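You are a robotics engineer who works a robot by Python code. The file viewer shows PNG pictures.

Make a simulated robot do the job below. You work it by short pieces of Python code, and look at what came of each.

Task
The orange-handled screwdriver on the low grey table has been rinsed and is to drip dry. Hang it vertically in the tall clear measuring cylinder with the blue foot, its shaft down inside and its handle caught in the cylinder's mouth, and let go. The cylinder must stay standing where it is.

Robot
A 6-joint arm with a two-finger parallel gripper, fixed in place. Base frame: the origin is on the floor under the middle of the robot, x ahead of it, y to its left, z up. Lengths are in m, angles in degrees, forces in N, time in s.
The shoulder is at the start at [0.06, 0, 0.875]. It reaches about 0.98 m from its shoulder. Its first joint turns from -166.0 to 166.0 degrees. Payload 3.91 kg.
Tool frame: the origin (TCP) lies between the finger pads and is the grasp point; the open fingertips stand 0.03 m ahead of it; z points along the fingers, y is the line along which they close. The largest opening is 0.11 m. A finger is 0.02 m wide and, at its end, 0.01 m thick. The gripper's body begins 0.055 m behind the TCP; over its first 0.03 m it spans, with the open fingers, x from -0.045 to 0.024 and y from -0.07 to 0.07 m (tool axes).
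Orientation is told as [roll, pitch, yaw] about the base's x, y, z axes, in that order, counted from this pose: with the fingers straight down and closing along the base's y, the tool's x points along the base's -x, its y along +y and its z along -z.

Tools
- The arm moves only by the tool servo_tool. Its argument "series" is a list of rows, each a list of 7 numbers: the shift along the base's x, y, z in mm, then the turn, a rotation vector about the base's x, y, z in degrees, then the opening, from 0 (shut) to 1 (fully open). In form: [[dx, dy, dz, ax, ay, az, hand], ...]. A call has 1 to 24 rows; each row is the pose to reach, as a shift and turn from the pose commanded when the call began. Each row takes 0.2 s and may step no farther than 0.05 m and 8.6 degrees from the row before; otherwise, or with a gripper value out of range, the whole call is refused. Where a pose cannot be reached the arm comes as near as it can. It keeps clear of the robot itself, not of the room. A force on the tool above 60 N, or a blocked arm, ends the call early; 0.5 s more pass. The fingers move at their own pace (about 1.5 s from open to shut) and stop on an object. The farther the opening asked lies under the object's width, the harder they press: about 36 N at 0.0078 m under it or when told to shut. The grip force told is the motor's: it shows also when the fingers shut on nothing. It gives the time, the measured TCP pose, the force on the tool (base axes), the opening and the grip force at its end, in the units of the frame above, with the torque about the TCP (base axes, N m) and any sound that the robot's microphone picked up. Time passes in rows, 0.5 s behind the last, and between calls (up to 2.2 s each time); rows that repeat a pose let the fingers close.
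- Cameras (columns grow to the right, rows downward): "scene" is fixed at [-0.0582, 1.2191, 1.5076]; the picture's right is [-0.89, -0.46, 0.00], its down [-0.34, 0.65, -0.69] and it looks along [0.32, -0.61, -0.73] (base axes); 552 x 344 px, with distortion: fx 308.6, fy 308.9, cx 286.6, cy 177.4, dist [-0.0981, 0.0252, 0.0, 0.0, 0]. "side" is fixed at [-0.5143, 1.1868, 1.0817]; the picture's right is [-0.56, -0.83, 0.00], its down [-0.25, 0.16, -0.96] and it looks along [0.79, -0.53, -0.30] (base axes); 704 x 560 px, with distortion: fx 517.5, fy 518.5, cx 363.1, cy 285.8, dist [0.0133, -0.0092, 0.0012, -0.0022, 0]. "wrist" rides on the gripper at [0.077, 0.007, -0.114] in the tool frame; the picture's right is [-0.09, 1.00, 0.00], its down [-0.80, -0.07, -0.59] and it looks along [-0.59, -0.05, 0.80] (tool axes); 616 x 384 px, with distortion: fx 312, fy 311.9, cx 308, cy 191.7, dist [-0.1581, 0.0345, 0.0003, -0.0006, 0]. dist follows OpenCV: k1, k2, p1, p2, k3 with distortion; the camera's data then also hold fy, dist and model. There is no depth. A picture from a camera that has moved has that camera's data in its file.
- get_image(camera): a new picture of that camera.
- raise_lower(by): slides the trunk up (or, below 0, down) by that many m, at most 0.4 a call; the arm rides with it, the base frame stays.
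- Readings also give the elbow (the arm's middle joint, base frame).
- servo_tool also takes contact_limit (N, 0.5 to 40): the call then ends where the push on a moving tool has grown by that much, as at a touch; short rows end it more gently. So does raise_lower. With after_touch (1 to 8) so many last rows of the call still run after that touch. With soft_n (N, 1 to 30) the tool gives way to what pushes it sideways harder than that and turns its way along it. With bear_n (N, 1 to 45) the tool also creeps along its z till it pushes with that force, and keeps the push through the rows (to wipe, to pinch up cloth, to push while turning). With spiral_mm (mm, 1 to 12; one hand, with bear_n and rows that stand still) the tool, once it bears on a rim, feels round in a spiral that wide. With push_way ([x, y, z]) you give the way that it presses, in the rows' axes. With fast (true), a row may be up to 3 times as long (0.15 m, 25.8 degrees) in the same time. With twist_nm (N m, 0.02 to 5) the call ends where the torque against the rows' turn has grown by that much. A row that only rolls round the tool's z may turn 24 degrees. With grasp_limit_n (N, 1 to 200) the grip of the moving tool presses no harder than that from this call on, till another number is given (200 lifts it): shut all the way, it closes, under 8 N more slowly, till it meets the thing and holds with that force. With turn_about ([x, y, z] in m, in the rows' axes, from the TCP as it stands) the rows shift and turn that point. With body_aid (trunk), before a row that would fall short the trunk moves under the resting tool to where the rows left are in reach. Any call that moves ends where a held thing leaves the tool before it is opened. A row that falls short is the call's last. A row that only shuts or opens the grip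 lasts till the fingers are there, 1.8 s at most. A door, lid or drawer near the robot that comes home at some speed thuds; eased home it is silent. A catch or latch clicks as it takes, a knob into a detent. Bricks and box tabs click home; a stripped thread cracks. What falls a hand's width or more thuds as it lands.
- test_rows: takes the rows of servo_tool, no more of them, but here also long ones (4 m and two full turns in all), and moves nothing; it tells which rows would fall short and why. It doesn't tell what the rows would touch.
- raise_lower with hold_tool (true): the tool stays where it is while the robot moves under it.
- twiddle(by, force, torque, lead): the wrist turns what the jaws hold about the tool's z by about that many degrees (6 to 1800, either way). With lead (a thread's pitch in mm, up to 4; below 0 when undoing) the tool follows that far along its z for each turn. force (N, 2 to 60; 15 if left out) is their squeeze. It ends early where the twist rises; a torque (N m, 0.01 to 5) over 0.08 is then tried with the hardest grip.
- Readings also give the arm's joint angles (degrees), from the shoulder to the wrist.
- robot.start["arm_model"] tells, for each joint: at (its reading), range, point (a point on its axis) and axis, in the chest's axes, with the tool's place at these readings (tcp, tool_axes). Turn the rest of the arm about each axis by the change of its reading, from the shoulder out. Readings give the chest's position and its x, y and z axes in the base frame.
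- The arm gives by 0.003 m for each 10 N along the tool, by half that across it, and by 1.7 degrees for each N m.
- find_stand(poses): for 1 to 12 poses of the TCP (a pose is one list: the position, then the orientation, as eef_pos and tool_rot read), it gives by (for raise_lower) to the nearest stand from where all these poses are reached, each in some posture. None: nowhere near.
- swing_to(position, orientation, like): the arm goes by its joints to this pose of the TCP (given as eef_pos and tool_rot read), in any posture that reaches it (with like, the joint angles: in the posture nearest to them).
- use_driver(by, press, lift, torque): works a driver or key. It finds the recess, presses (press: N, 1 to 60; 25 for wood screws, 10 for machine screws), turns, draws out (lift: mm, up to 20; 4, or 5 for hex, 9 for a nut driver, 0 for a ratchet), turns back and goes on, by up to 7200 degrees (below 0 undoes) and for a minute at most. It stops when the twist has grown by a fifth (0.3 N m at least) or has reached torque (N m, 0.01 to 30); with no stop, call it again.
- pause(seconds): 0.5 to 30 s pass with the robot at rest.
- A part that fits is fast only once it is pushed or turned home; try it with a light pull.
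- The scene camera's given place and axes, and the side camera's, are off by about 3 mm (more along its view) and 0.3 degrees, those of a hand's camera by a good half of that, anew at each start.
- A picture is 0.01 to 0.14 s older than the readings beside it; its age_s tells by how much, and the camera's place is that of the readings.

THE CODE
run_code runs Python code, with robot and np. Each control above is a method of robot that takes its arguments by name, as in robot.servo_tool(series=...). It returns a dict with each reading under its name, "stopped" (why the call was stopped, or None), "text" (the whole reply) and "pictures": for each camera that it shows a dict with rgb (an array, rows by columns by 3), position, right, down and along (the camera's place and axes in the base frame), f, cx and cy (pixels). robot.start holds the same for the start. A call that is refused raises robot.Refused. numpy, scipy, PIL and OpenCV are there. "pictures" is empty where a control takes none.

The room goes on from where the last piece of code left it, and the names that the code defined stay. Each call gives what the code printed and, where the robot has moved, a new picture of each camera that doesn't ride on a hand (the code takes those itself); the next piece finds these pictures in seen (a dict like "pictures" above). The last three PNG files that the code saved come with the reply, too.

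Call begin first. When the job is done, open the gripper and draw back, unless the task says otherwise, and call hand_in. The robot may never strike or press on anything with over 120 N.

Request:
begin()

```text
The code runs in /workdir/runs/start0.
t: 0.0
eef_pos: [0.3246, 0.4179, 1.1153]
tool_rot: [0.0, 0.0, -0.2]
contact_force: [0.6, -0.7, 0.3]
ft_torque: [0.0, 0.02, -0.01]
gripper_width: 0.1103
gripper_force: 0.0
joint angles: [-57.8, 13.1, 0.0, 72.8, 0.0, 94.1, 57.8]
elbow: [0.1289, 0.1098, 1.2574]
trunk travel left (down, up): [-0.3, 0.31]
chest position: [-0.0014, -0.0002, 0.8758]
chest axes: [[1.0, -0.0001, 0.0], [0.0001, 1.0, -0.0001], [0.0, 0.0001, 1.0]]
at 0 s; pictures: scene, side
```

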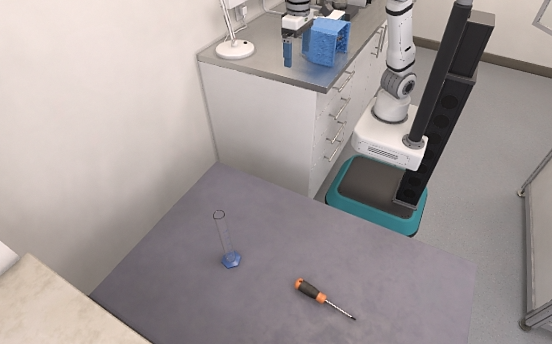

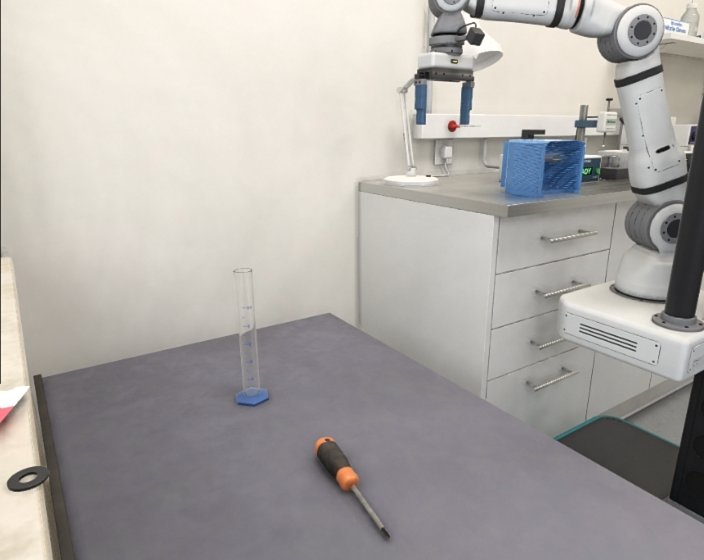

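```python
import numpy as np, cv2
from PIL import Image
print(robot.start.keys())
for k,v in robot.start.items():
    if k!='pictures': print(k, v)
P=robot.start['pictures']
for k,v in P.items():
    print(k,{a:(b if a!='rgb' else b.shape) for a,b in v.items()})
w=robot.get_image(camera='wrist')
print(w.keys())
W=w['pictures']['wrist']
print({a:(b if a!='rgb' else b.shape) for a,b in W.items()})
Image.fromarray(W['rgb']).resize((1232,768),Image.LANCZOS).save('w.png')
Image.fromarray(P['scene']['rgb']).crop((180,180,400,344)).resize((1320,984),Image.LANCZOS).save('a.png')
Image.fromarray(P['side']['rgb']).crop((180,250,460,560)).resize((1120,1240),Image.LANCZOS).save('b.png')
```

```text
dict_keys(['stopped', 'text', 't', 'eef_pos', 'tool_rot', 'contact_force', 'ft_torque', 'gripper_width', 'gripper_force', 'joint angles', 'elbow', 'trunk travel left (down, up)', 'chest position', 'chest axes', 'pictures', 'arm_model'])
stopped None
text t: 0.0
eef_pos: [0.3246, 0.4179, 1.1153]
tool_rot: [0.0, 0.0, -0.2]
contact_force: [0.6, -0.7, 0.3]
ft_torque: [0.0, 0.02, -0.01]
gripper_width: 0.1103
gripper_force: 0.0
joint angles: [-57.8, 13.1, 0.0, 72.8, 0.0, 94.1, 57.8]
elbow: [0.1289, 0.1098, 1.2574]
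trunk travel left (down, up): [-0.3, 0.31]
chest position: [-0.0014, -0.0002, 0.8758]
chest axes: [[1.0, -0.0001, 0.0], [0.0001, 1.0, -0.0001], [0.0, 0.0001, 1.0]]
t 0.0
eef_pos [0.3246, 0.4179, 1.1153]
tool_rot [0.0, 0.0, -0.2]
contact_force [0.6, -0.7, 0.3]
ft_torque [0.0, 0.02, -0.01]
gripper_width 0.1103
gripper_force 0.0
joint angles [-57.8, 13.1, 0.0, 72.8, 0.0, 94.1, 57.8]
elbow [0.1289, 0.1098, 1.2574]
trunk travel left (down, up) [-0.3, 0.31]
chest position [-0.0014, -0.0002, 0.8758]
chest axes [[1.0, -0.0001, 0.0], [0.0001, 1.0, -0.0001], [0.0, 0.0001, 1.0]]
arm_model {'at': [-57.83, 13.13, 0.0, 72.81, 0.0, 94.06, 57.83], 'range': [[-164.0, 164.0], [-84.0, 118.0], [0.0, 0.0], [2.0, 147.0], [-164.0, 164.0], [-115.0, 115.0], [-172.0, 172.0]], 'point': [[0.06, 0.0, -0.1598], [0.06, -0.0001, 0.0002], [0.0745, 0.023, 0.117], [0.1279, 0.108, 0.3811], [0.1894, 0.2057, 0.4272], [0.323, 0.4181, 0.4451], [0.323, 0.4181, 0.3751]], 'axis': [[0.0, 0.0001, -1.0], [-0.8465, 0.5324, 0.0], [0.0, 0.0, 0.0], [-0.8465, 0.5324, 0.0], [0.531, 0.8444, 0.0709], [-0.8465, 0.5324, 0.0], [0.0001, 0.0, -1.0]], 'slides': [False, False, False, False, False, False, False], 'tcp': [0.323, 0.4181, 0.2401], 'tool_axes': [[-1.0, 0.0, -0.0001], [0.0, 1.0, 0.0], [0.0001, 0.0, -1.0]]}
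scene {'position': array([-0.0582,  1.2191,  1.5076]), 'right': array([-0.8858, -0.464 ,  0.    ]), 'down': array([-0.3379,  0.6451, -0.6853]), 'along': array([ 0.318 , -0.6071, -0.7282]), 'f': 308.6, 'cx': 286.6, 'cy': 177.4, 'fy': 308.9, 'dist': array([-0.0981,  0.0252,  0.    ,  0.    ,  0.    ]), 'model': 'radial', 'age_s': 0.066, 'rgb': (344, 552, 3)}
wrist {'position': array([0.2461, 0.4258, 1.2293]), 'right': array([ 8.820e-02,  9.961e-01, -2.000e-04]), 'down': array([ 0.8006, -0.0706,  0.5951]), 'along': array([ 0.5928, -0.0526, -0.8037]), 'f': 312.0, 'cx': 308.0, 'cy': 191.7, 'fy': 311.9, 'dist': array([-0.1581,  0.0345,  0.0003, -0.0006,  0.    ]), 'model': 'radial', 'age_s': 0.095, 'rgb': (384, 616, 3)}
side {'position': array([-0.5143,  1.1868,  1.0817]), 'right': array([-0.5574, -0.8302,  0.    ]), 'down': array([-0.2454,  0.1647, -0.9553]), 'along': array([ 0.7932, -0.5325, -0.2955]), 'f': 517.5, 'cx': 363.1, 'cy': 285.8, 'fy': 518.5, 'dist': array([ 0.0133, -0.0092,  0.0012, -0.0022,  0.    ]), 'model': 'radial', 'age_s': 0.084, 'rgb': (560, 704, 3)}
dict_keys(['stopped', 'text', 'taken', 'pictures'])
{'position': array([0.2461, 0.4258, 1.2293]), 'right': array([ 8.820e-02,  9.961e-01, -2.000e-04]), 'down': array([ 0.8006, -0.0706,  0.5951]), 'along': array([ 0.5928, -0.0526, -0.8037]), 'f': 312.0, 'cx': 308.0, 'cy': 191.7, 'fy': 311.9, 'dist': array([-0.1581,  0.0345,  0.0003, -0.0006,  0.    ]), 'model': 'radial', 'age_s': 0.095, 'rgb': (384, 616, 3)}
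at 0 s; pictures: w.png, a.png, b.png
```

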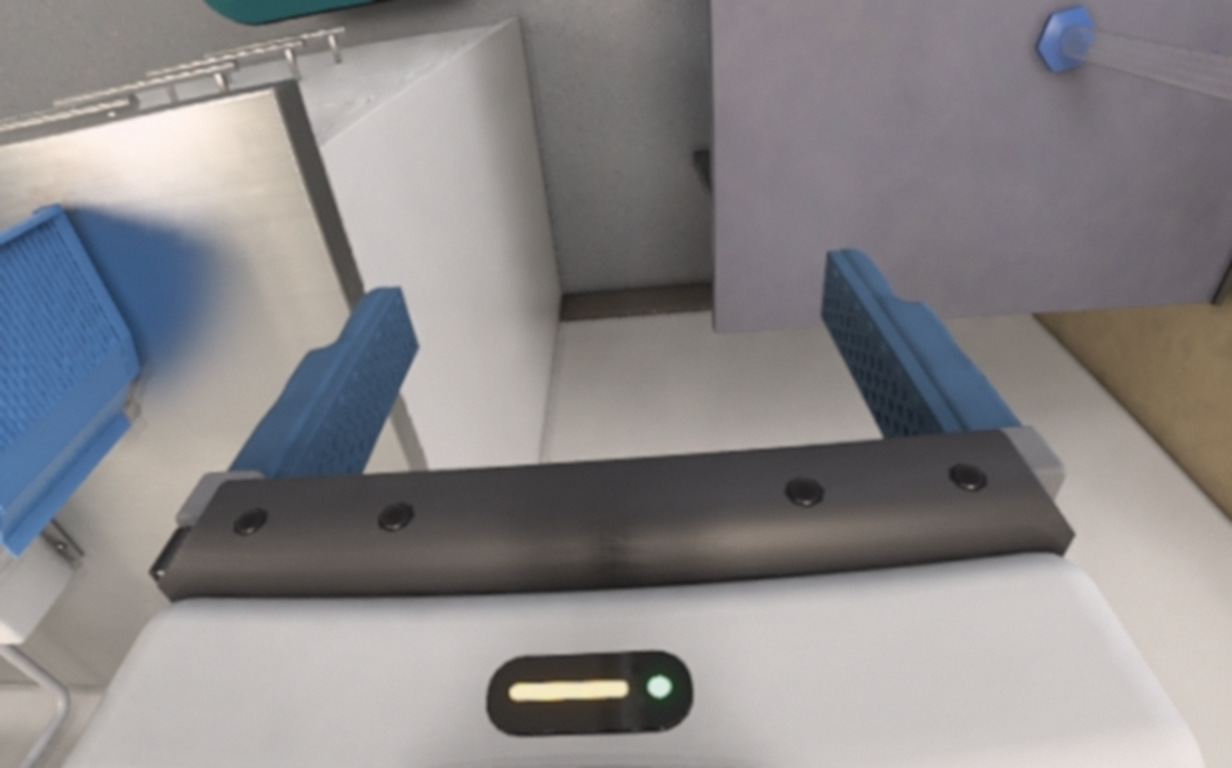

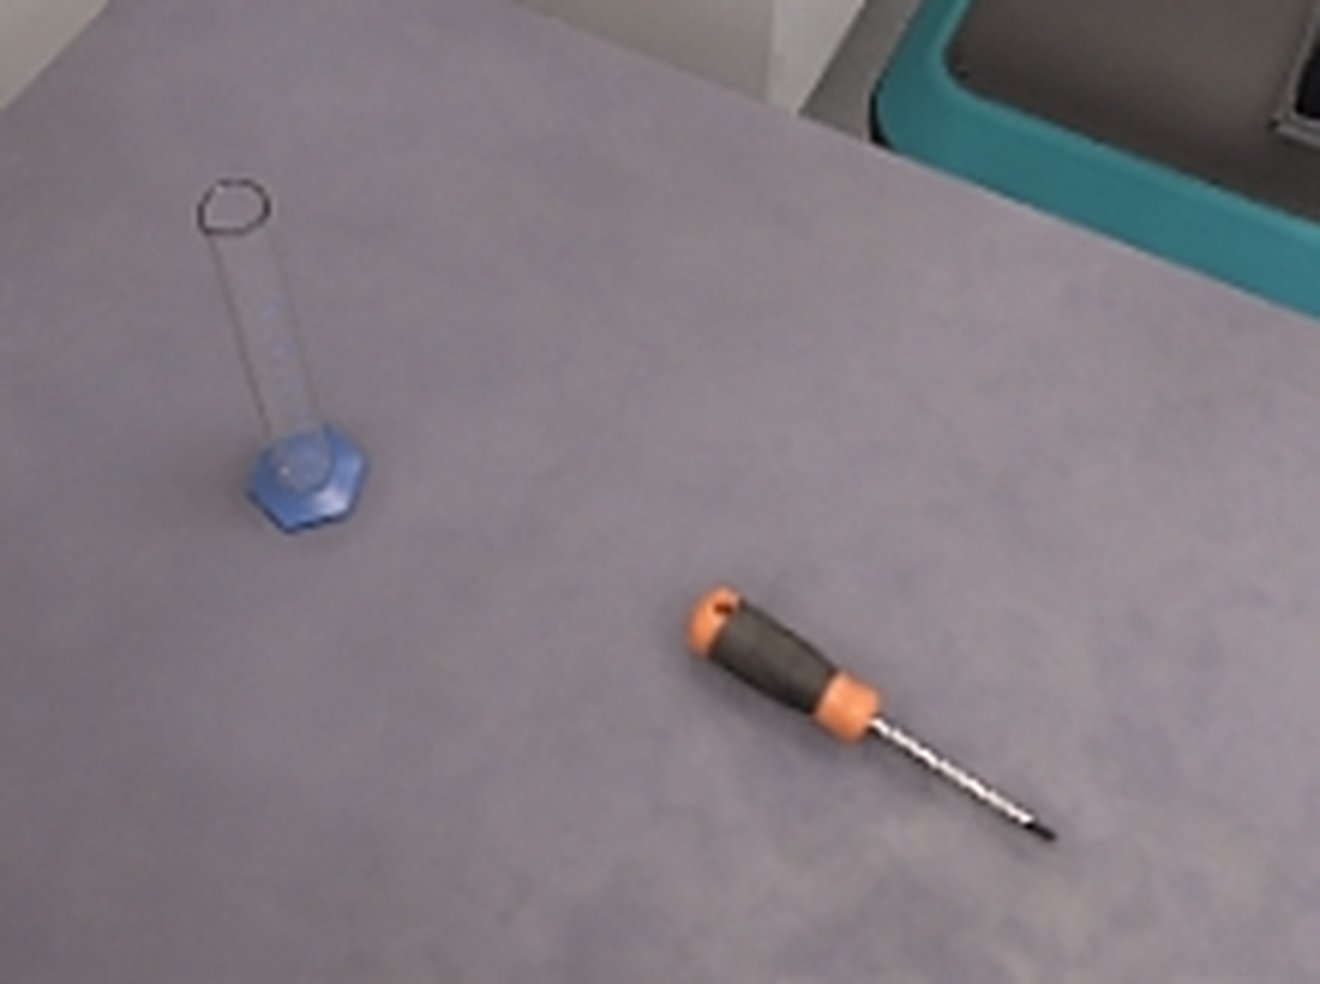

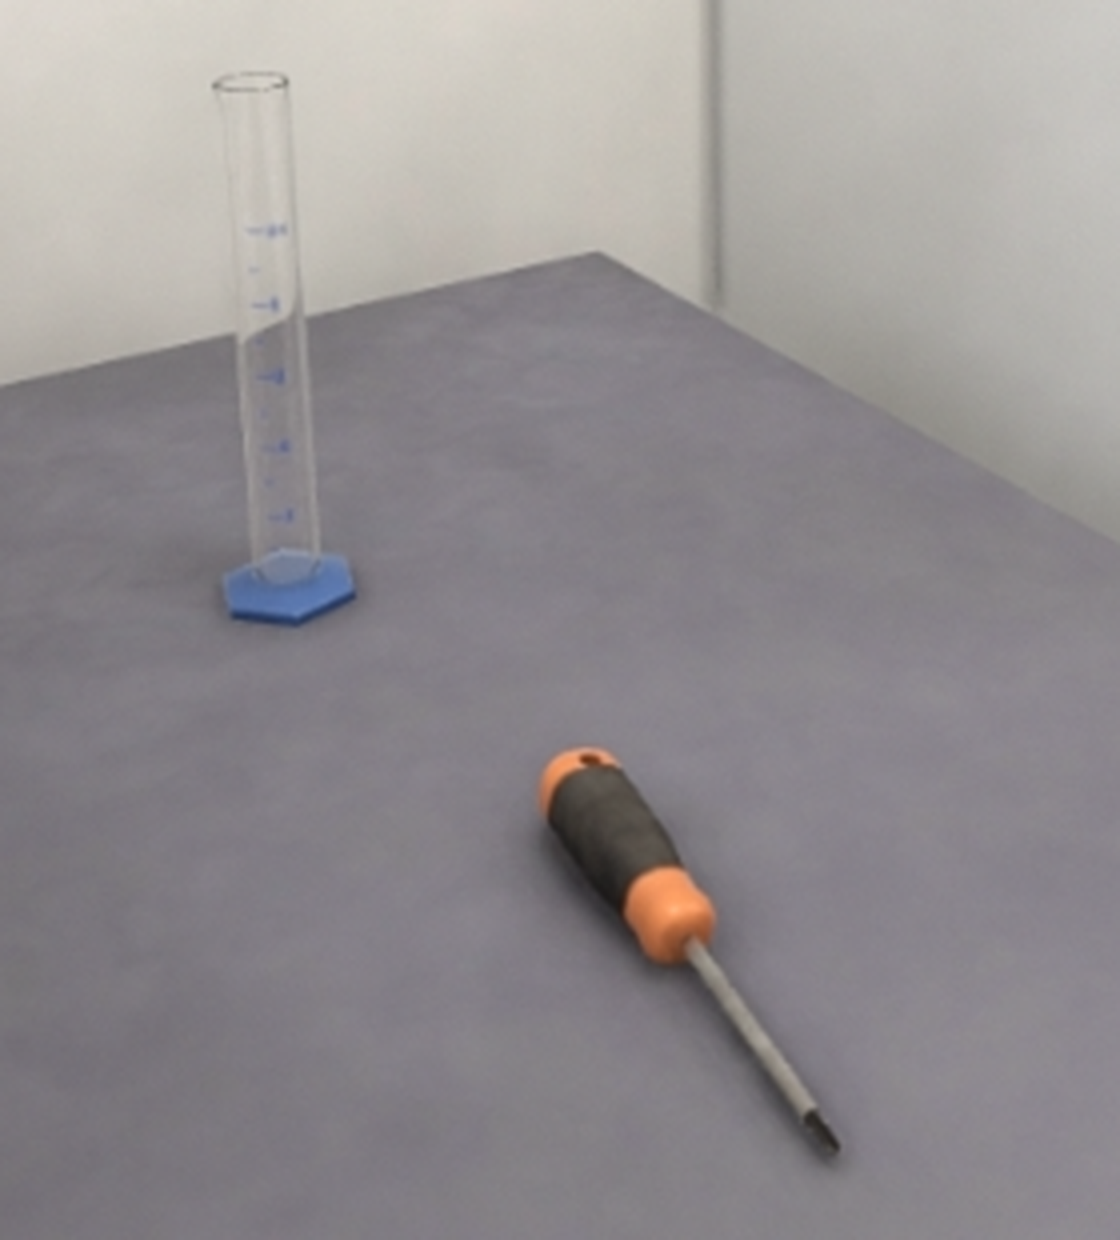

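```python
from scipy.spatial.transform import Rotation as Rot
def K(c): return np.array([[c['f'],0,c['cx']],[0,c.get('fy',c['f']),c['cy']],[0,0,1.]])
def Rc(c): return np.array([c['right'],c['down'],c['along']])
def ray(c,uv):
    p=cv2.undistortPointsIter(np.array([[uv]],float),K(c),np.array(c['dist'],float),None,None,(3,100,1e-10))[0,0]
    d=Rc(c).T@np.array([p[0],p[1],1]); return np.array(c['position']),d/np.linalg.norm(d)
def proj(c,X):
    X=np.atleast_2d(X).astype(float); Y=(X-c['position'])@Rc(c).T
    return cv2.projectPoints(Y,np.zeros(3),np.zeros(3),K(c),np.array(c['dist'],float))[0][:,0]
def tri(obs):
    A=np.zeros((3,3));b=np.zeros(3);rs=[ray(c,uv) for c,uv in obs]
    for o,d in rs:
        M=np.eye(3)-np.outer(d,d);A+=M;b+=M@o
    X=np.linalg.solve(A,b)
    return X,[round(float(np.linalg.norm(np.cross(X-o,d)))*1000,1) for o,d in rs]
def onz(c,uv,z):
    o,d=ray(c,uv);return o+d*(z-o[2])/d[2]
def un(x0,y0,s,u,v): return (x0+(u+.5)/s-.5,y0+(v+.5)/s-.5)
S0=P['scene'];D0=P['side'];W0=W
a=lambda u,v:un(180,180,6,u,v); b=lambda u,v:un(180,250,4,u,v)
np.set_printoptions(precision=4,suppress=True)
for n,p,q in [('mouth',(234,207),(251,81)),('foot',(305,472),(288,580)),('tip',(1055,837),(835,1150)),('neck',(872,720),(690,943)),('hole',(723,607),(590,759)),('blackstart',(1030,824),(812,1115))]:
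    print(n,tri([(S0,a(*p)),(D0,b(*q))]))
print('corner',tri([(S0,(218,162)),(D0,b(598,251)),(W0,(357.5,165.5))]))
print('foot',tri([(S0,a(305,472)),(D0,b(288,580)),(W0,(535,20))]))
```

```text
mouth (array([0.3324, 0.8705, 0.8403]), [3.0, 3.0])
foot (array([0.3356, 0.8687, 0.5934]), [2.6, 2.6])
tip (array([-0.0955,  0.8646,  0.5923]), [2.4, 2.4])
neck (array([0.006 , 0.8533, 0.5972]), [2.4, 2.4])
hole (array([0.0946, 0.8425, 0.6187]), [2.3, 2.3])
blackstart (array([-0.0825,  0.8648,  0.5955]), [1.8, 1.8])
corner (array([0.6502, 0.5119, 0.5892]), [3.6, 5.0, 1.9])
foot (array([0.3319, 0.8703, 0.5965]), [3.3, 2.8, 1.6])
at 0 s; pictures: none, as the robot has not moved
```

```python
R0=np.diag([-1.,1,-1])
def rpy2R(r): return Rot.from_euler('xyz',r,degrees=True).as_matrix()@R0
def R2rpy(R): return Rot.from_matrix(R@R0).as_euler('xyz',degrees=True)
def mkR(z,x):
    z=np.array(z,float);z/=np.linalg.norm(z);x=np.array(x,float);x-=z*(x@z);x/=np.linalg.norm(x)
    return np.column_stack([x,np.cross(z,x),z])
state={'r':robot.start,'hand':1.0}
def cur(): 
    r=state['r'];return np.array(r['eef_pos']),rpy2R(r['tool_rot'])
def show(r):
    state['r']=r
    print({k:r.get(k) for k in ['t','stopped','eef_pos','tool_rot','contact_force','ft_torque','gripper_width','gripper_force','joint angles','chest position']})
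    return r
def rows_to(p,R,hand=None,step=0.03,astep=6,hold=0):
    p0,Rr=cur(); hand=state['hand'] if hand is None else hand
    d=np.array(p)-p0; rv=Rot.from_matrix(R@Rr.T).as_rotvec(degrees=True)
    n=int(max(1,np.ceil(np.linalg.norm(d)/step),np.ceil(np.linalg.norm(rv)/astep)))
    rows=[[*(d*1000*(i+1)/n),*(rv*(i+1)/n),hand] for i in range(n)]
    rows+= [rows[-1]]*hold
    return [[float(v) for v in r] for r in rows]
ax=np.array([0.006-0.0946,0.8533-0.8425,0]);ax/=np.linalg.norm(ax)
nrm=np.array([ax[1],-ax[0],0]);print(ax,nrm)
G=np.array([0.06,0.847,0.603])
for th in [0,10,15,18,20,22,25,30]:
    z=nrm*np.sin(np.radians(th))+np.array([0,0,-np.cos(np.radians(th))])
    R=mkR(z,ax);p=G-0.024*z
    r=robot.find_stand(poses=[[*map(float,p),*map(float,R2rpy(R))]])
    print(th,r['text'])
rad=np.array([0.272,0.87,0]);rad/=np.linalg.norm(rad)
R=mkR(rad,[0,0,-1]);print(R2rpy(R))
print(robot.find_stand(poses=[[*map(float,np.array([0.332,0.87,z])-0.024*rad),*map(float,R2rpy(R))] for z in (0.87,0.95,1.04)])['text'])
```

```text
[-0.9927  0.121   0.    ] [0.121  0.9927 0.    ]
0 by: None
10 by: None
15 by: None
18 by: None
20 by: None
22 by: None
25 by: None
30 by: -0.1
solution.py:74: UserWarning: Gimbal lock detected. Setting third angle to zero since it is not possible to uniquely determine all angles.
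[ 72.6385 -90.       0.    ]
by: 0.1
at 0 s; pictures: scene, side
```

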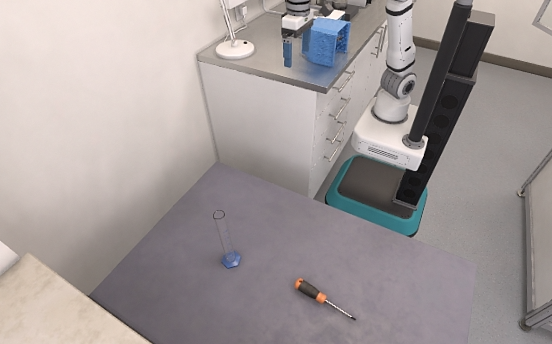

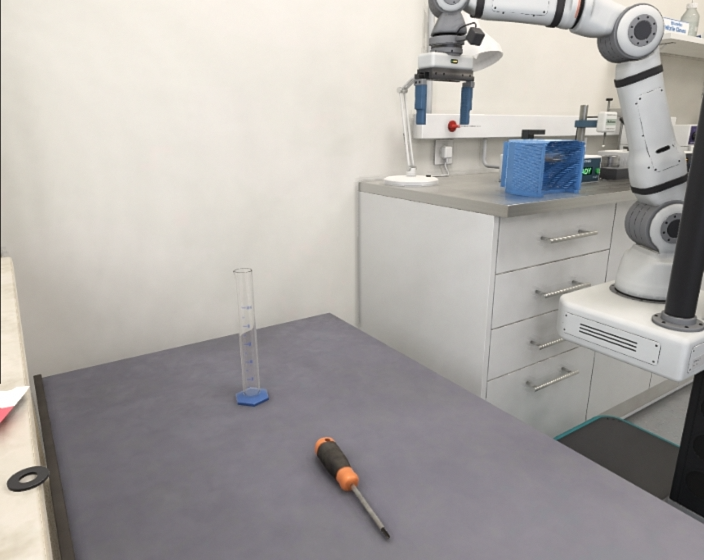

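```python
from scipy.optimize import least_squares
AM=robot.start['arm_model']
def fk(q,chest):
    Rr=np.eye(3);t=np.zeros(3);pts=[]
    for i in range(7):
        a_=np.array(AM['axis'][i]);p_=np.array(AM['point'][i])
        pts.append(Rr@p_+t+chest)
        if np.linalg.norm(a_)<.5: continue
        Q=Rot.from_rotvec(a_/np.linalg.norm(a_)*np.radians(q[i]-AM['at'][i])).as_matrix()
        t=t+Rr@(p_-Q@p_);Rr=Rr@Q
    return Rr@np.array(AM['tcp'])+t+chest, Rr@np.array(AM['tool_axes']).T, pts
def ik(p,R,q0,chest):
    idx=[0,1,3,4,5,6]
    def f(x):
        q=np.zeros(7);q[idx]=x;pp,RR,_=fk(q,chest)
        return np.r_[(pp-p)*1000,Rot.from_matrix(RR@R.T).as_rotvec(degrees=True)*3]
    s=least_squares(f,np.array(q0,float)[idx]);q=np.zeros(7);q[idx]=s.x
    return q.round(1),round(float(np.linalg.norm(s.fun)),2)
def go(p,R,hand=None,step=0.03,astep=6,hold=1,test=True,**kw):
    rows=rows_to(p,R,hand,step,astep,hold)
    assert len(rows)<=24,len(rows)
    if test:
        t=robot.test_rows(series=rows); 
        print('TEST:',t['text'][:300])
    r=robot.servo_tool(series=rows,**kw)
    if hand is not None: state['hand']=hand
    return show(r)
def toolR(az,tilt,roll=0):
    # fingers lean outward by tilt from straight down toward azimuth az; roll 0: camera inward/below
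    h=np.array([np.cos(np.radians(az)),np.sin(np.radians(az)),0]);t=np.radians(tilt)
    z=h*np.sin(t)+np.array([0,0,-np.cos(t)]);x=-h*np.cos(t)+np.array([0,0,-np.sin(t)])
    return mkR(z,x)@Rot.from_euler('z',roll,degrees=True).as_matrix()
CAM=np.array([0.077,0.007,-0.114])
def viewpose(T,R,dist,ang=15):
    d=R@np.array([-np.sin(np.radians(ang)),0,np.cos(np.radians(ang))])
    return np.array(T)-dist*d-R@CAM
M=np.array([0.332,0.870,0.840])
q=robot.start['joint angles'];ch=np.array(robot.start['chest position'])
for az,tilt,roll,dist in [(72,45,0,0.23),(72,60,0,0.22),(45,65,0,0.22),(100,65,0,0.22),(72,50,70,0.22),(72,50,-70,0.22)]:
    R=toolR(az,tilt,roll);p=viewpose(M,R,dist)
    print(az,tilt,roll,p,ik(p,R,q,ch),ik(p,R,q,ch+[0,0,.1]))
R=toolR(72,45,0);p=viewpose(M,R,0.24)
print(robot.test_rows(series=rows_to(p,R,step=0.03,astep=6))['text'])
```

```text
72 45 0 [0.3188 0.8068 0.9288] (array([-72.2,  50.4,   0. ,  49.8,  -0.2,  34.8,   0.3]), 0.0) (array([-72.2,  54.2,   0. ,  58.1,  -0.3,  22.7,   0.4]), 0.0)
72 60 0 [0.3154 0.7962 0.9066] (array([-72.2,  44.8,   0. ,  70.5,  -1.7,   4.7,   1.8]), 0.0) (array([-72.2,  51.6,   0. ,  74.1,   1.4,  -5.8,  -1.3]), 0.0)
45 65 0 [0.2798 0.8079 0.8998] (array([-82.4,  49.9,   0. ,  64.5, -80.9,  33.9,  97.1]), 0.0) (array([-82.4,  56.8,   0. ,  67.4,  84.3, -33.6, -65.3]), 0.0)
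100 65 0 [0.3529 0.7916 0.8998] (array([ -61.8,   51.3,    0. ,   61.8, -101.1,  -34.8,   85.1]), 0.0) (array([-61.8,  58.1,   0. ,  64.7, -86.9, -34.2,  67.8]), 0.0)
72 50 70 [0.3289 0.7918 0.9035] (array([-71. ,  47. ,   0. ,  62.2,   2.3,  20.8,  67.2]), 0.0) (array([-71. ,  52.7,   0. ,  67.5,   4.7,   9.9,  64.7]), 0.0)
72 50 -70 [0.2957 0.8115 0.9136] (array([-74.1,  48.2,   0. ,  58.3,  -4. ,  23.5, -64.9]), 0.0) (array([ -74.1,   53.4,    0. ,   64.3, -187.6,  -12.4,  118.8]), 0.0)
every row is in reach
at 0 s; pictures: scene, side
```

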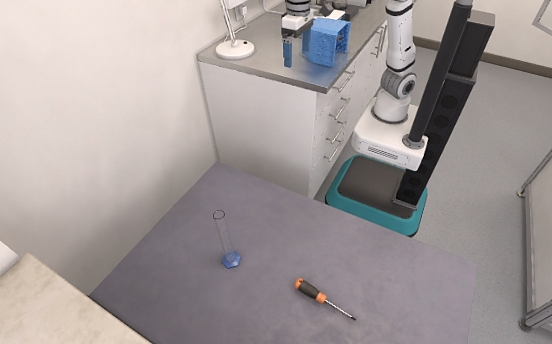

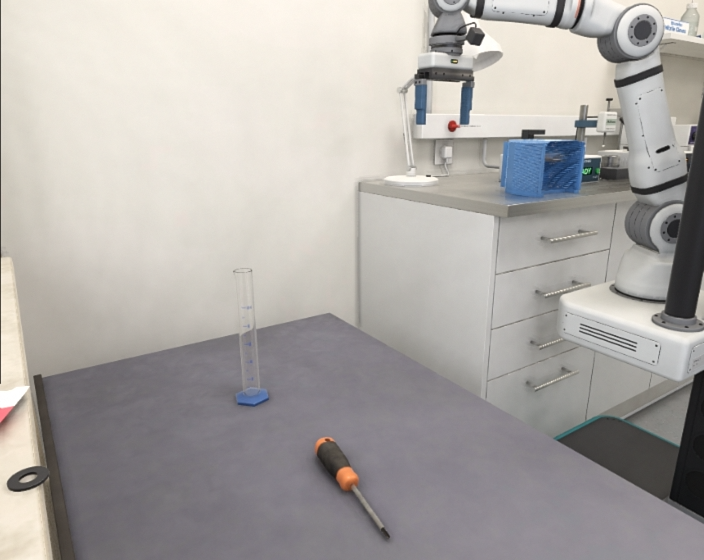

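```python
views={}
def snap(name,fn='w.png',scale=2):
    c=robot.get_image(camera='wrist')['pictures']['wrist'];c['tool']=cur();views[name]=c
    Image.fromarray(c['rgb']).resize((616*scale,384*scale),Image.LANCZOS).save(fn);return c
R=toolR(72,45,0);p=viewpose(M,R,0.24)
go(p,R,hold=2)
c=snap('c1');print(proj(c,M))
```

```text
TEST: every row is in reach
{'t': 3.7, 'stopped': None, 'eef_pos': [0.315, 0.8005, 0.9339], 'tool_rot': [-0.3, -45.0, 72.3], 'contact_force': [-0.8, -1.1, 0.1], 'ft_torque': [0.0, -0.01, -0.01], 'gripper_width': 0.1103, 'gripper_force': 0.1, 'joint angles': [-72.4, 48.4, 0.0, 52.7, -0.7, 33.9, 0.7], 'chest position': [-0.0013, -0.0001, 0.8758]}
[[312.5178  70.4969]]
at 4 s; pictures: scene, side, w.png
```

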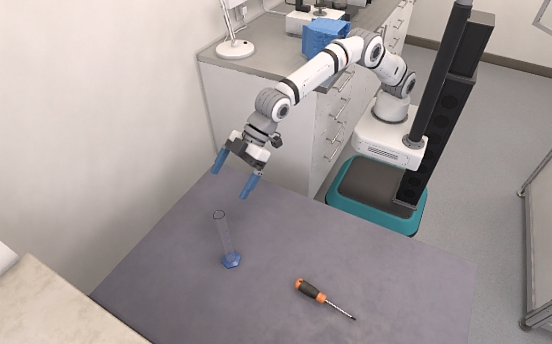

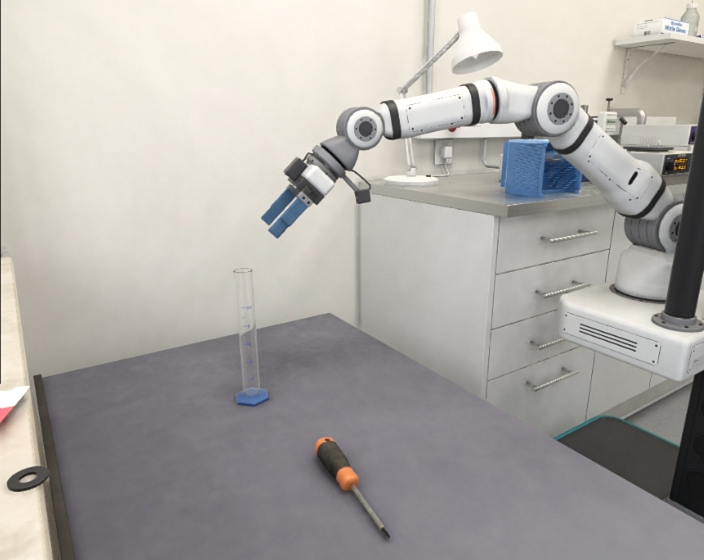

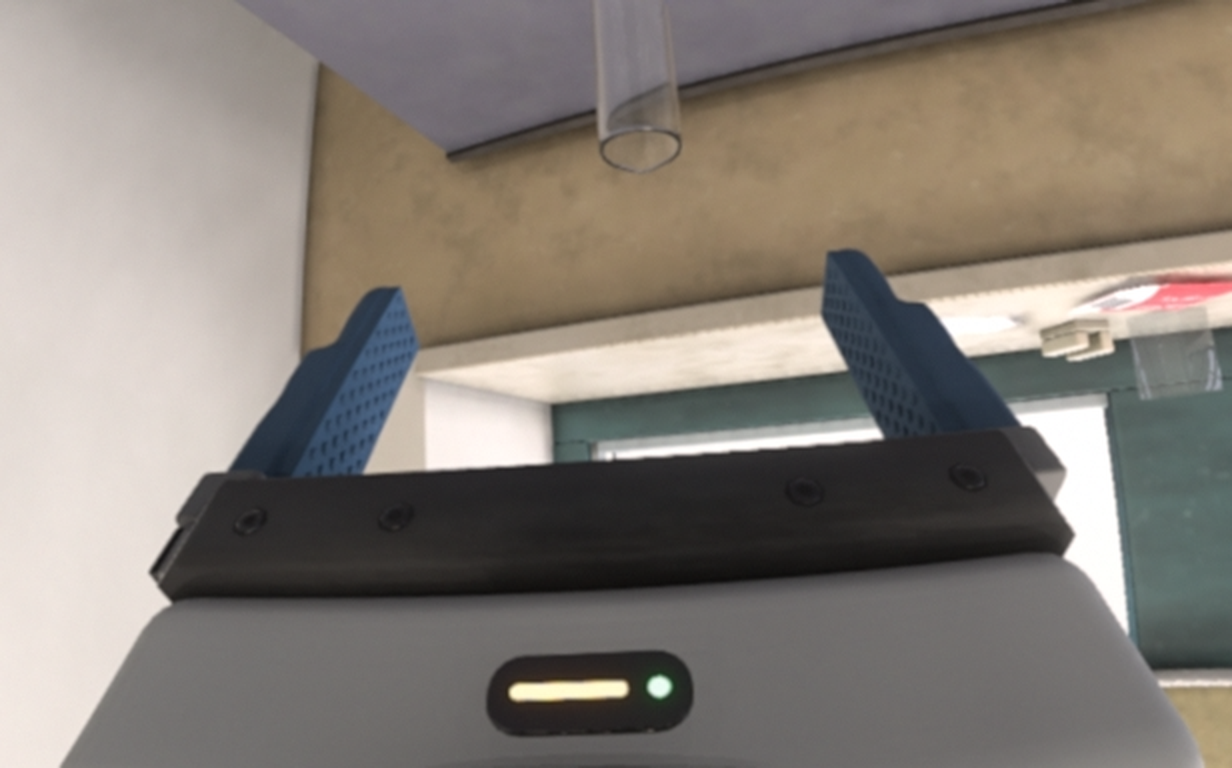

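```python
def crop(c,center,half,s,fn=None):
    x0=int(round(center[0]))-half[0];y0=int(round(center[1]))-half[1]
    im=Image.fromarray(c['rgb']).crop((x0,y0,x0+2*half[0],y0+2*half[1])).resize((2*half[0]*s,2*half[1]*s),Image.BICUBIC)
    if fn: im.save(fn)
    return im,(x0,y0,s)
for name,(az,tilt,roll,dist,ang) in {'c2':(72,50,70,0.23,20),'c3':(72,50,0,0.22,26),'c4':(72,50,-70,0.23,20)}.items():
    R=toolR(az,tilt,roll);p=viewpose(M,R,dist,ang)
    # clearance of the fingertips from the mouth
    tips=[p+R@np.array([0,s*0.06,0.03]) for s in (-1,1)]
    print(name,p,[np.round(t-M,3) for t in tips], p+R@CAM-M)
```

```text
c2 [0.3072 0.791  0.9002] [array([-0.009, -0.098, -0.002]), array([-0.026, -0.016,  0.084])] [-0.1268 -0.1511  0.1183]
c3 [0.315  0.7949 0.8789] [array([ 0.047, -0.072,  0.02 ]), array([-0.067, -0.035,  0.02 ])] [-0.066  -0.203   0.0532]
c4 [0.3128 0.798  0.9103] [array([ 0.019, -0.022,  0.094]), array([-0.043, -0.078,  0.008])] [ 0.0138 -0.1968  0.1183]
at 4 s; pictures: none, as the robot has not moved
```

```python
for name,(az,tilt,roll,dist,ang) in {'c2':(72,50,70,0.24,20),'c3':(72,50,0,0.23,25),'c4':(72,50,-70,0.24,20)}.items():
    R=toolR(az,tilt,roll);p=viewpose(M,R,dist,ang)
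    go(p,R,hold=2)
    snap(name,name+'.png')
```

```text
TEST: every row is in reach
{'t': 6.7, 'stopped': None, 'eef_pos': [0.3016, 0.7834, 0.9054], 'tool_rot': [48.2, -15.3, -5.0], 'contact_force': [0.8, -0.2, -0.2], 'ft_torque': [0.01, -0.02, -0.03], 'gripper_width': 0.1103, 'gripper_force': 0.1, 'joint angles': [-73.2, 43.8, 0.0, 67.7, -3.6, 18.5, 74.2], 'chest position': [-0.0014, -0.0002, 0.8758]}
TEST: every row is in reach
{'t': 9.5, 'stopped': None, 'eef_pos': [0.3127, 0.7869, 0.8854], 'tool_rot': [0.0, -50.0, 72.3], 'contact_force': [-0.6, -0.3, -0.1], 'ft_torque': [-0.05, 0.02, -0.01], 'gripper_width': 0.1103, 'gripper_force': 0.1, 'joint angles': [-72.2, 45.8, 0.0, 67.2, 0.0, 17.1, 0.0], 'chest position': [-0.0014, -0.0002, 0.8759]}
TEST: every row is in reach
{'t': 12.6, 'stopped': None, 'eef_pos': [0.3126, 0.7889, 0.9152], 'tool_rot': [-48.2, -15.2, 148.5], 'contact_force': [-0.4, 0.3, 0.2], 'ft_torque': [-0.02, 0.01, 0.01], 'gripper_width': 0.1103, 'gripper_force': 0.1, 'joint angles': [-72.4, 45.0, 0.0, 63.9, -1.1, 21.2, -68.7], 'chest position': [-0.0014, -0.0002, 0.8758]}
at 13 s; pictures: scene, side, c2.png, c3.png, c4.png
```

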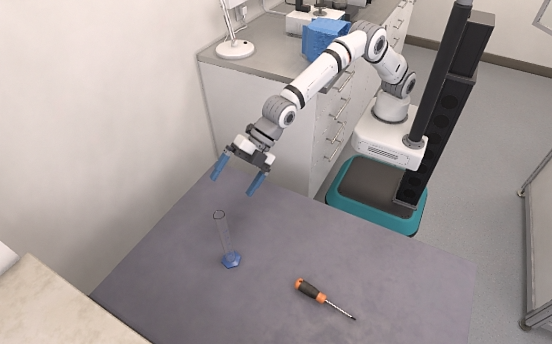

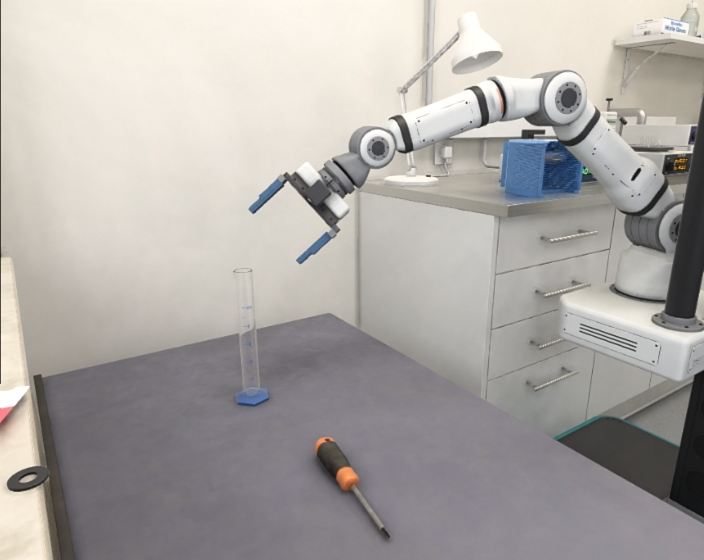

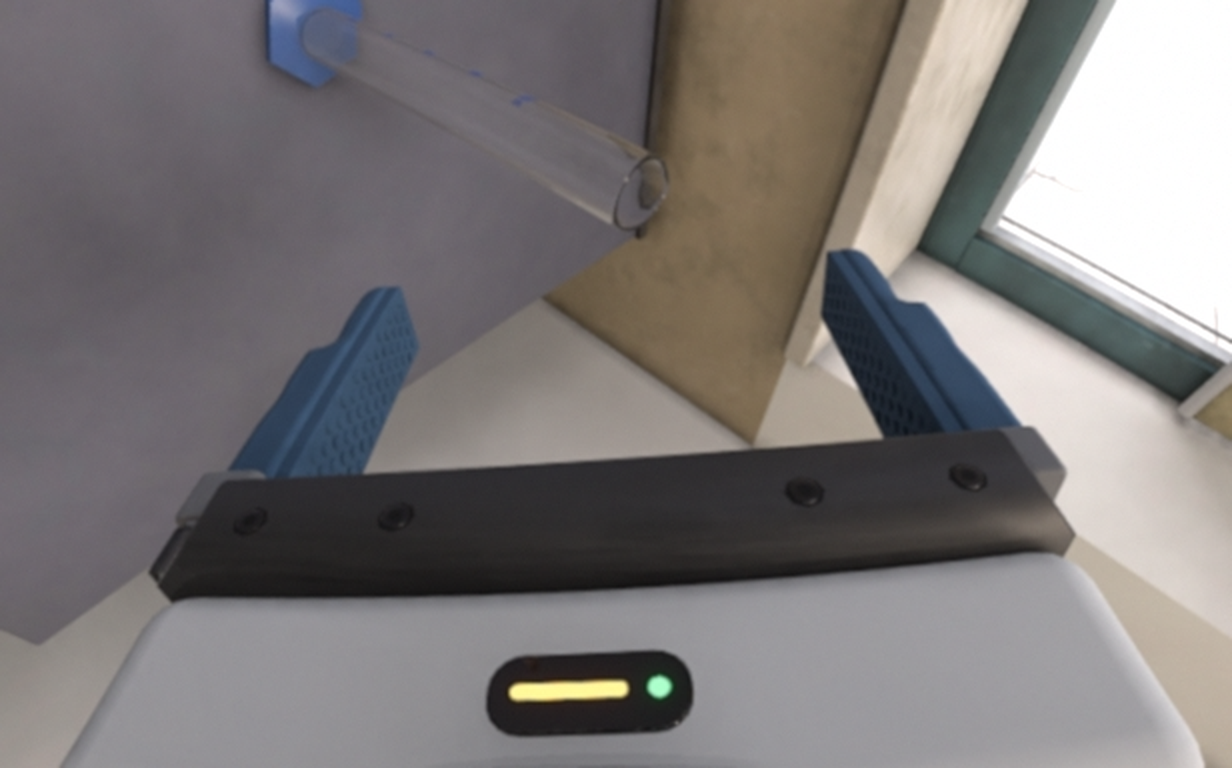

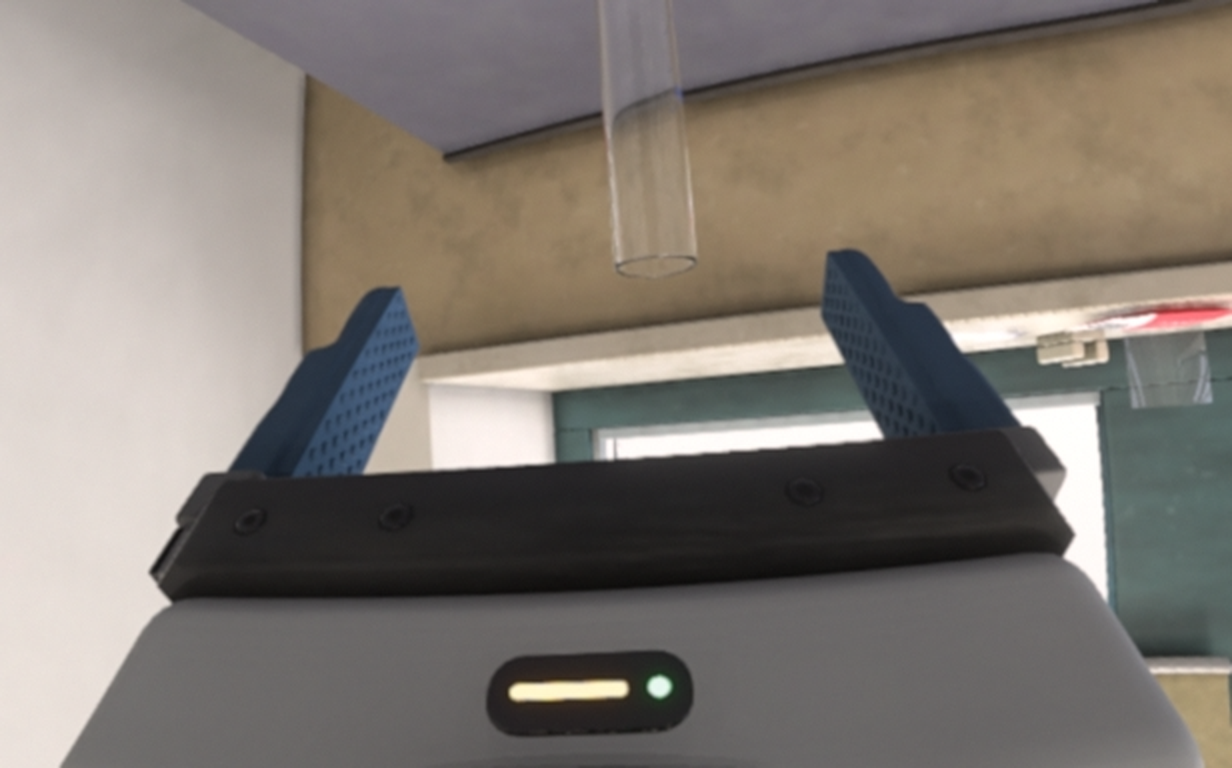

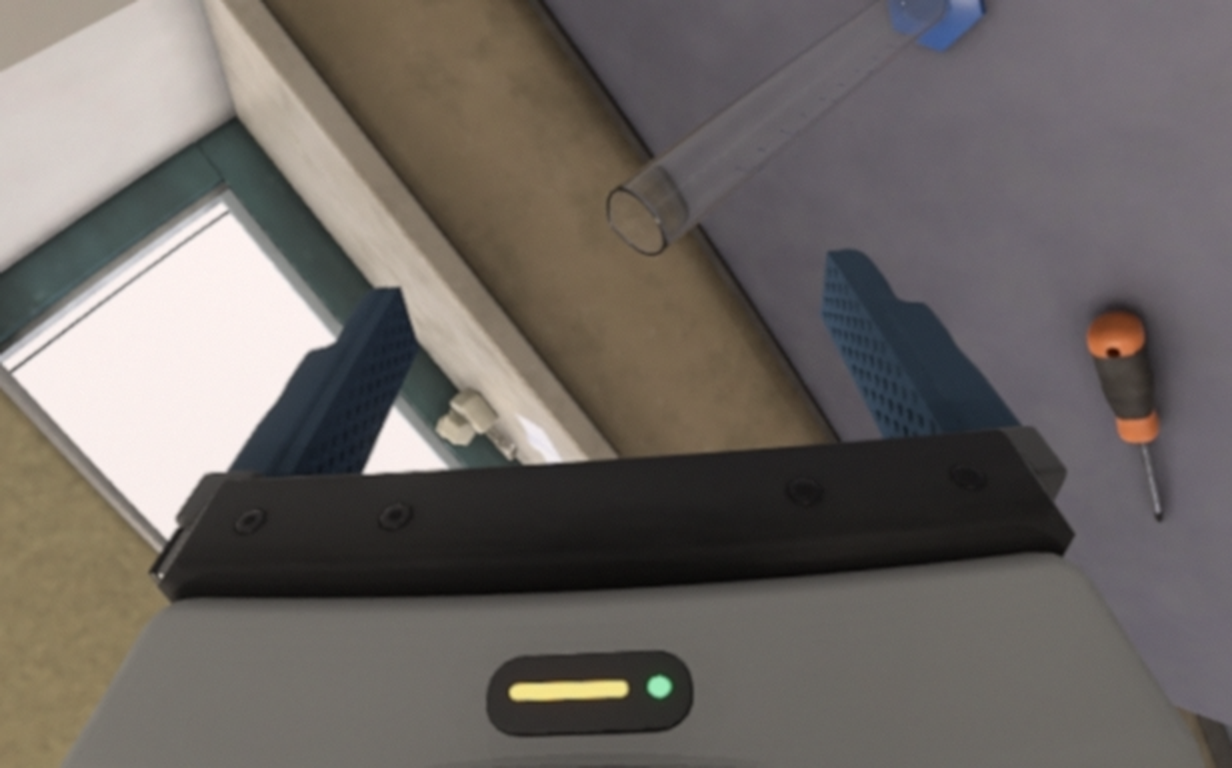

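```python
from PIL import ImageDraw
h=lambda u,v:un(0,0,2,u,v)
obs=[(views['c1'],h(640,148)),(views['c2'],h(641,193)),(views['c3'],h(655,265)),(views['c4'],h(637,221))]
Mw,res=tri(obs);print(Mw,res)
def circ(C,r,n=40): 
    t=np.linspace(0,2*np.pi,n,endpoint=False);return np.array(C)+r*np.c_[np.cos(t),np.sin(t),0*t]
def overlay(c,center,half,s,ptsets,cols=('red','lime','cyan','yellow')):
    im,(x0,y0,s)=crop(c,center,half,s);d=ImageDraw.Draw(im)
    for X,col in zip(ptsets,cols):
        for u,v in proj(c,X):
            U=(u-x0+.5)*s-.5;V=(v-y0+.5)*s-.5;d.ellipse((U-1.5,V-1.5,U+1.5,V+1.5),fill=col)
    return im
def montage(ims,nc,fn):
    w=max(i.width for i in ims);hh=max(i.height for i in ims);nr=-(-len(ims)//nc)
    m=Image.new('RGB',(w*nc,hh*nr))
    for k,i in enumerate(ims): m.paste(i,((k%nc)*w,(k//nc)*hh))
    m.save(fn)
montage([overlay(c,proj(c,Mw)[0],(30,26),8,[circ(Mw,0.0148),Mw]) for c in [views[k] for k in ('c1','c2','c3','c4')]+[S0,D0]],3,'a.png')
```

```text
[0.3249 0.8662 0.8455] [1.0, 1.2, 0.8, 0.6]
at 13 s; pictures: a.png
```

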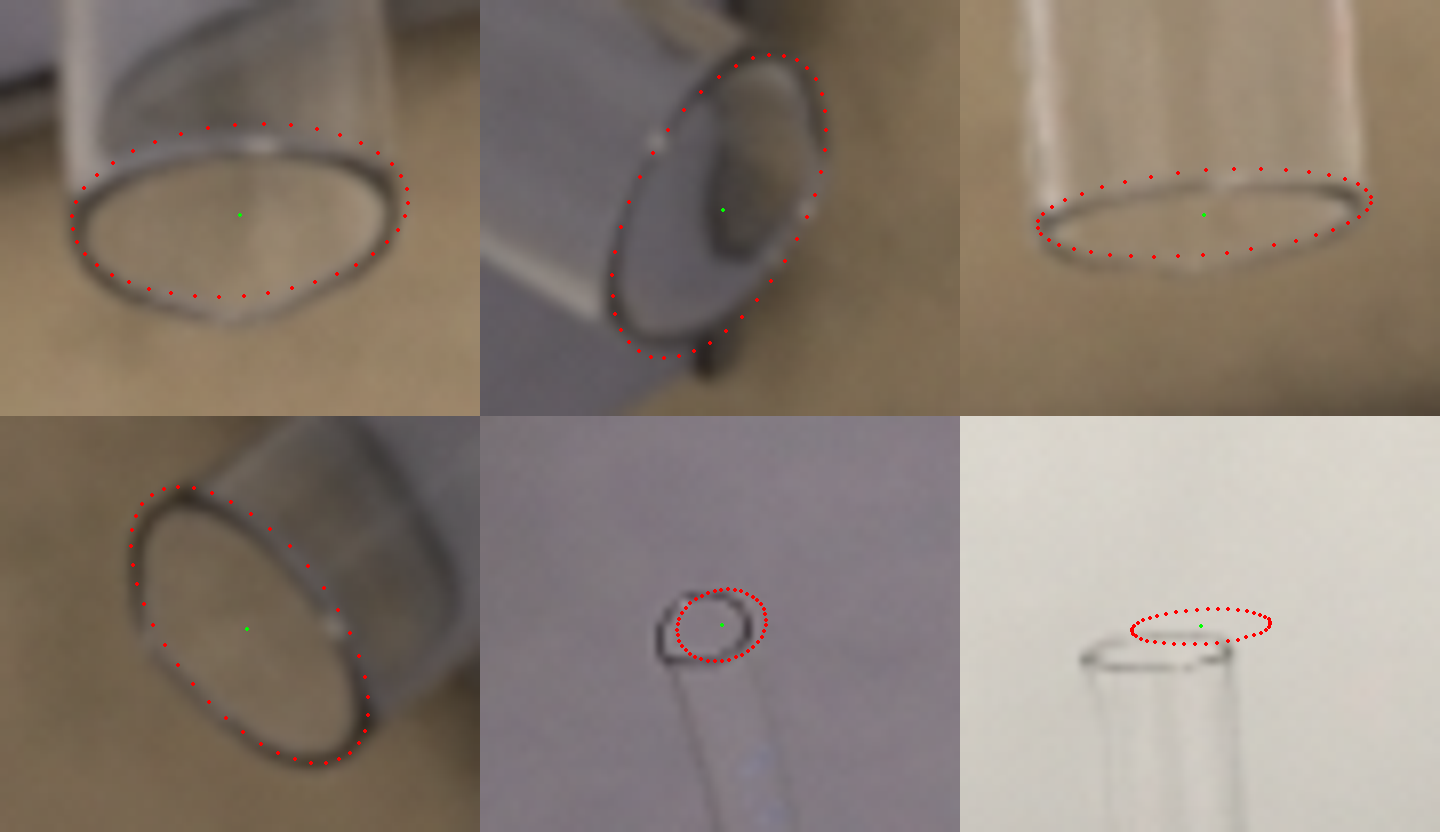

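```python
R=toolR(85,35,0)
go([0.17,0.72,0.92],R,hold=1)
show(robot.raise_lower(by=-0.1))
T=np.array([0.01,0.853,0.60])
R=toolR(90,32,0);p=viewpose(T,R,0.25,22);print(p,ik(p,R,state['r']['joint angles'],np.array(state['r']['chest position'])))
go(p,R,hold=2)
c=snap('s1')
```

```text
TEST: every row is in reach
{'t': 15.1, 'stopped': None, 'eef_pos': [0.1703, 0.7202, 0.9202], 'tool_rot': [-0.4, -35.0, 85.0], 'contact_force': [0.7, -0.8, -0.7], 'ft_torque': [0.0, -0.02, -0.02], 'gripper_width': 0.1103, 'gripper_force': 0.1, 'joint angles': [-80.7, 33.6, 0.0, 77.6, 3.7, 33.8, -6.6], 'chest position': [-0.0014, -0.0002, 0.8759]}
{'t': 16.9, 'stopped': None, 'eef_pos': [0.1707, 0.721, 0.8201], 'tool_rot': [-0.4, -35.0, 85.1], 'contact_force': [-0.2, -0.9, -0.5], 'ft_torque': [-0.01, -0.01, 0.01], 'gripper_width': 0.1103, 'gripper_force': 0.1, 'joint angles': [-80.7, 33.7, 0.0, 77.9, 3.9, 33.4, -6.8], 'chest position': [0.0005, 0.001, 0.7768]}
[0.017  0.7765 0.6911] (array([-93.7,  48.9,   0. ,  70.1,  -4.1,  29.1,   6.7]), 0.0)
TEST: every row is in reach
{'t': 18.8, 'stopped': None, 'eef_pos': [0.015, 0.775, 0.6904], 'tool_rot': [0.1, -32.2, 89.9], 'contact_force': [0.7, 0.3, -0.5], 'ft_torque': [0.01, 0.0, -0.01], 'gripper_width': 0.1103, 'gripper_force': 0.0, 'joint angles': [-93.8, 48.9, 0.0, 70.4, -4.3, 28.6, 7.2], 'chest position': [0.0004, 0.001, 0.7767]}
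at 19 s; pictures: scene, side, w.png
```

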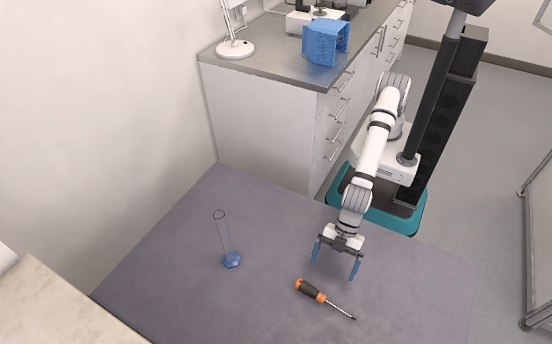

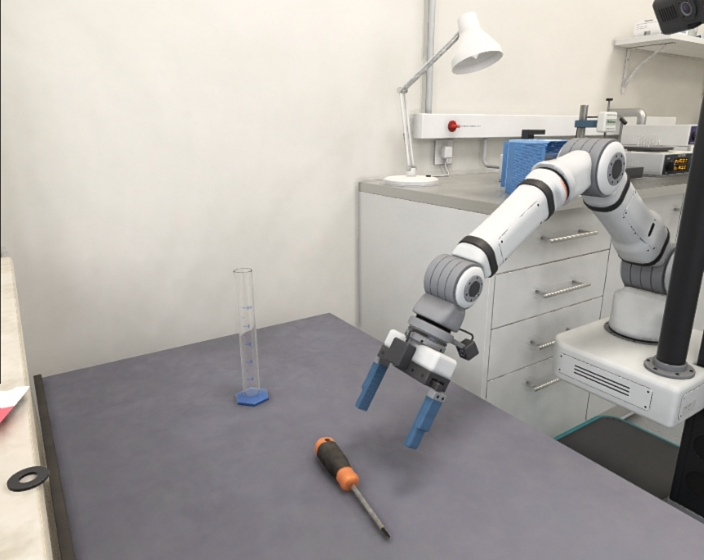

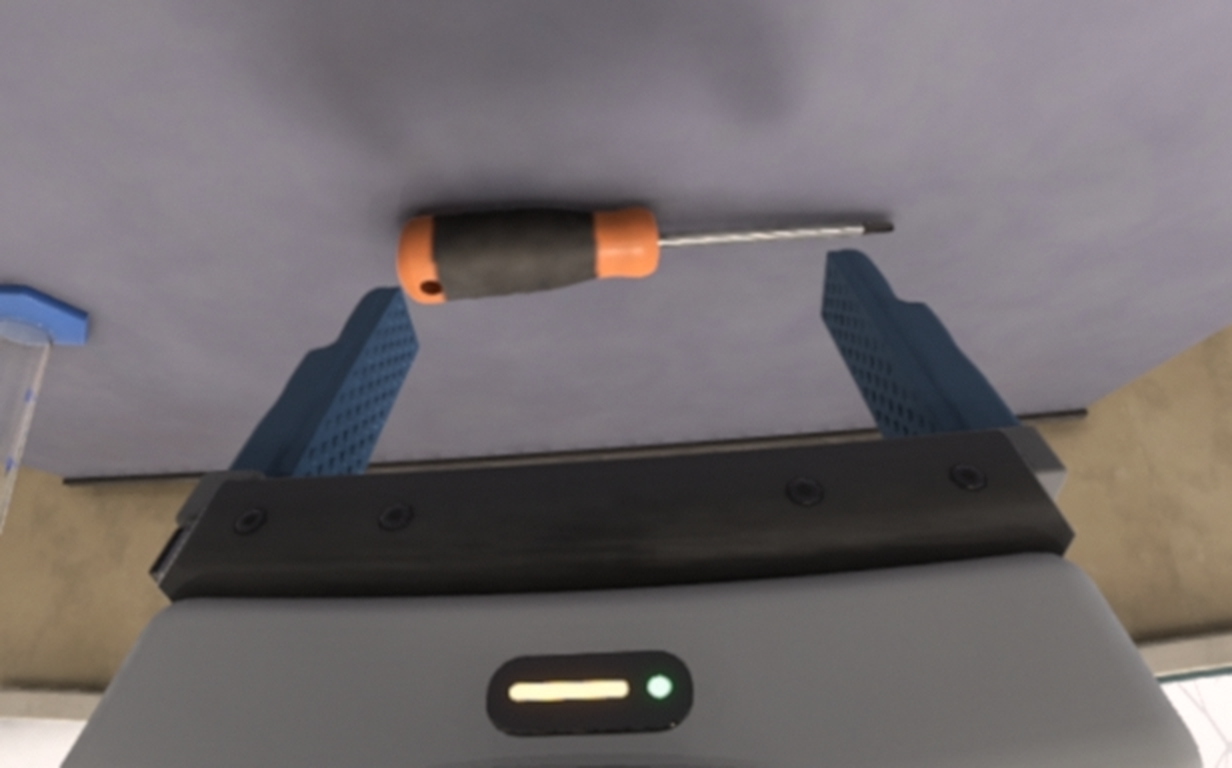

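```python
T=np.array([0.04,0.85,0.60])
for name,(az,tilt,roll,dist,ang) in {'s2':(88,35,-80,0.24,22),'s3':(88,35,0,0.22,20),'s4':(84,35,90,0.24,24)}.items():
    R=toolR(az,tilt,roll);p=viewpose(T,R,dist,ang)
    tips=[p+R@np.array([0,s*0.065,0.03]) for s in (-1,1)]
    print(name,p,tips,ik(p,R,state['r']['joint angles'],np.array(state['r']['chest position'])))
```

```text
s2 [0.0519 0.7911 0.6916] [array([0.0656, 0.8603, 0.7037]), array([0.0394, 0.7563, 0.6303])] (array([-91.1,  50. ,   0. ,  68.9,  -4. ,  26.2, -73.9]), 0.0)
s3 [0.0452 0.798  0.677 ] [array([0.1108, 0.813 , 0.6524]), array([-0.0192,  0.8175,  0.6524])] (array([-91.6,  52.1,   0. ,  67.2,  -4.8,  25.8,   7.3]), 0.0)
s4 [0.0126 0.7864 0.6822] [array([0.0088, 0.7506, 0.6203]), array([0.02  , 0.8565, 0.6949])] (array([-95.1,  50.4,   0. ,  69.7, -14.5,  26.2, 112.3]), 0.0)
at 19 s; pictures: none, as the robot has not moved
```

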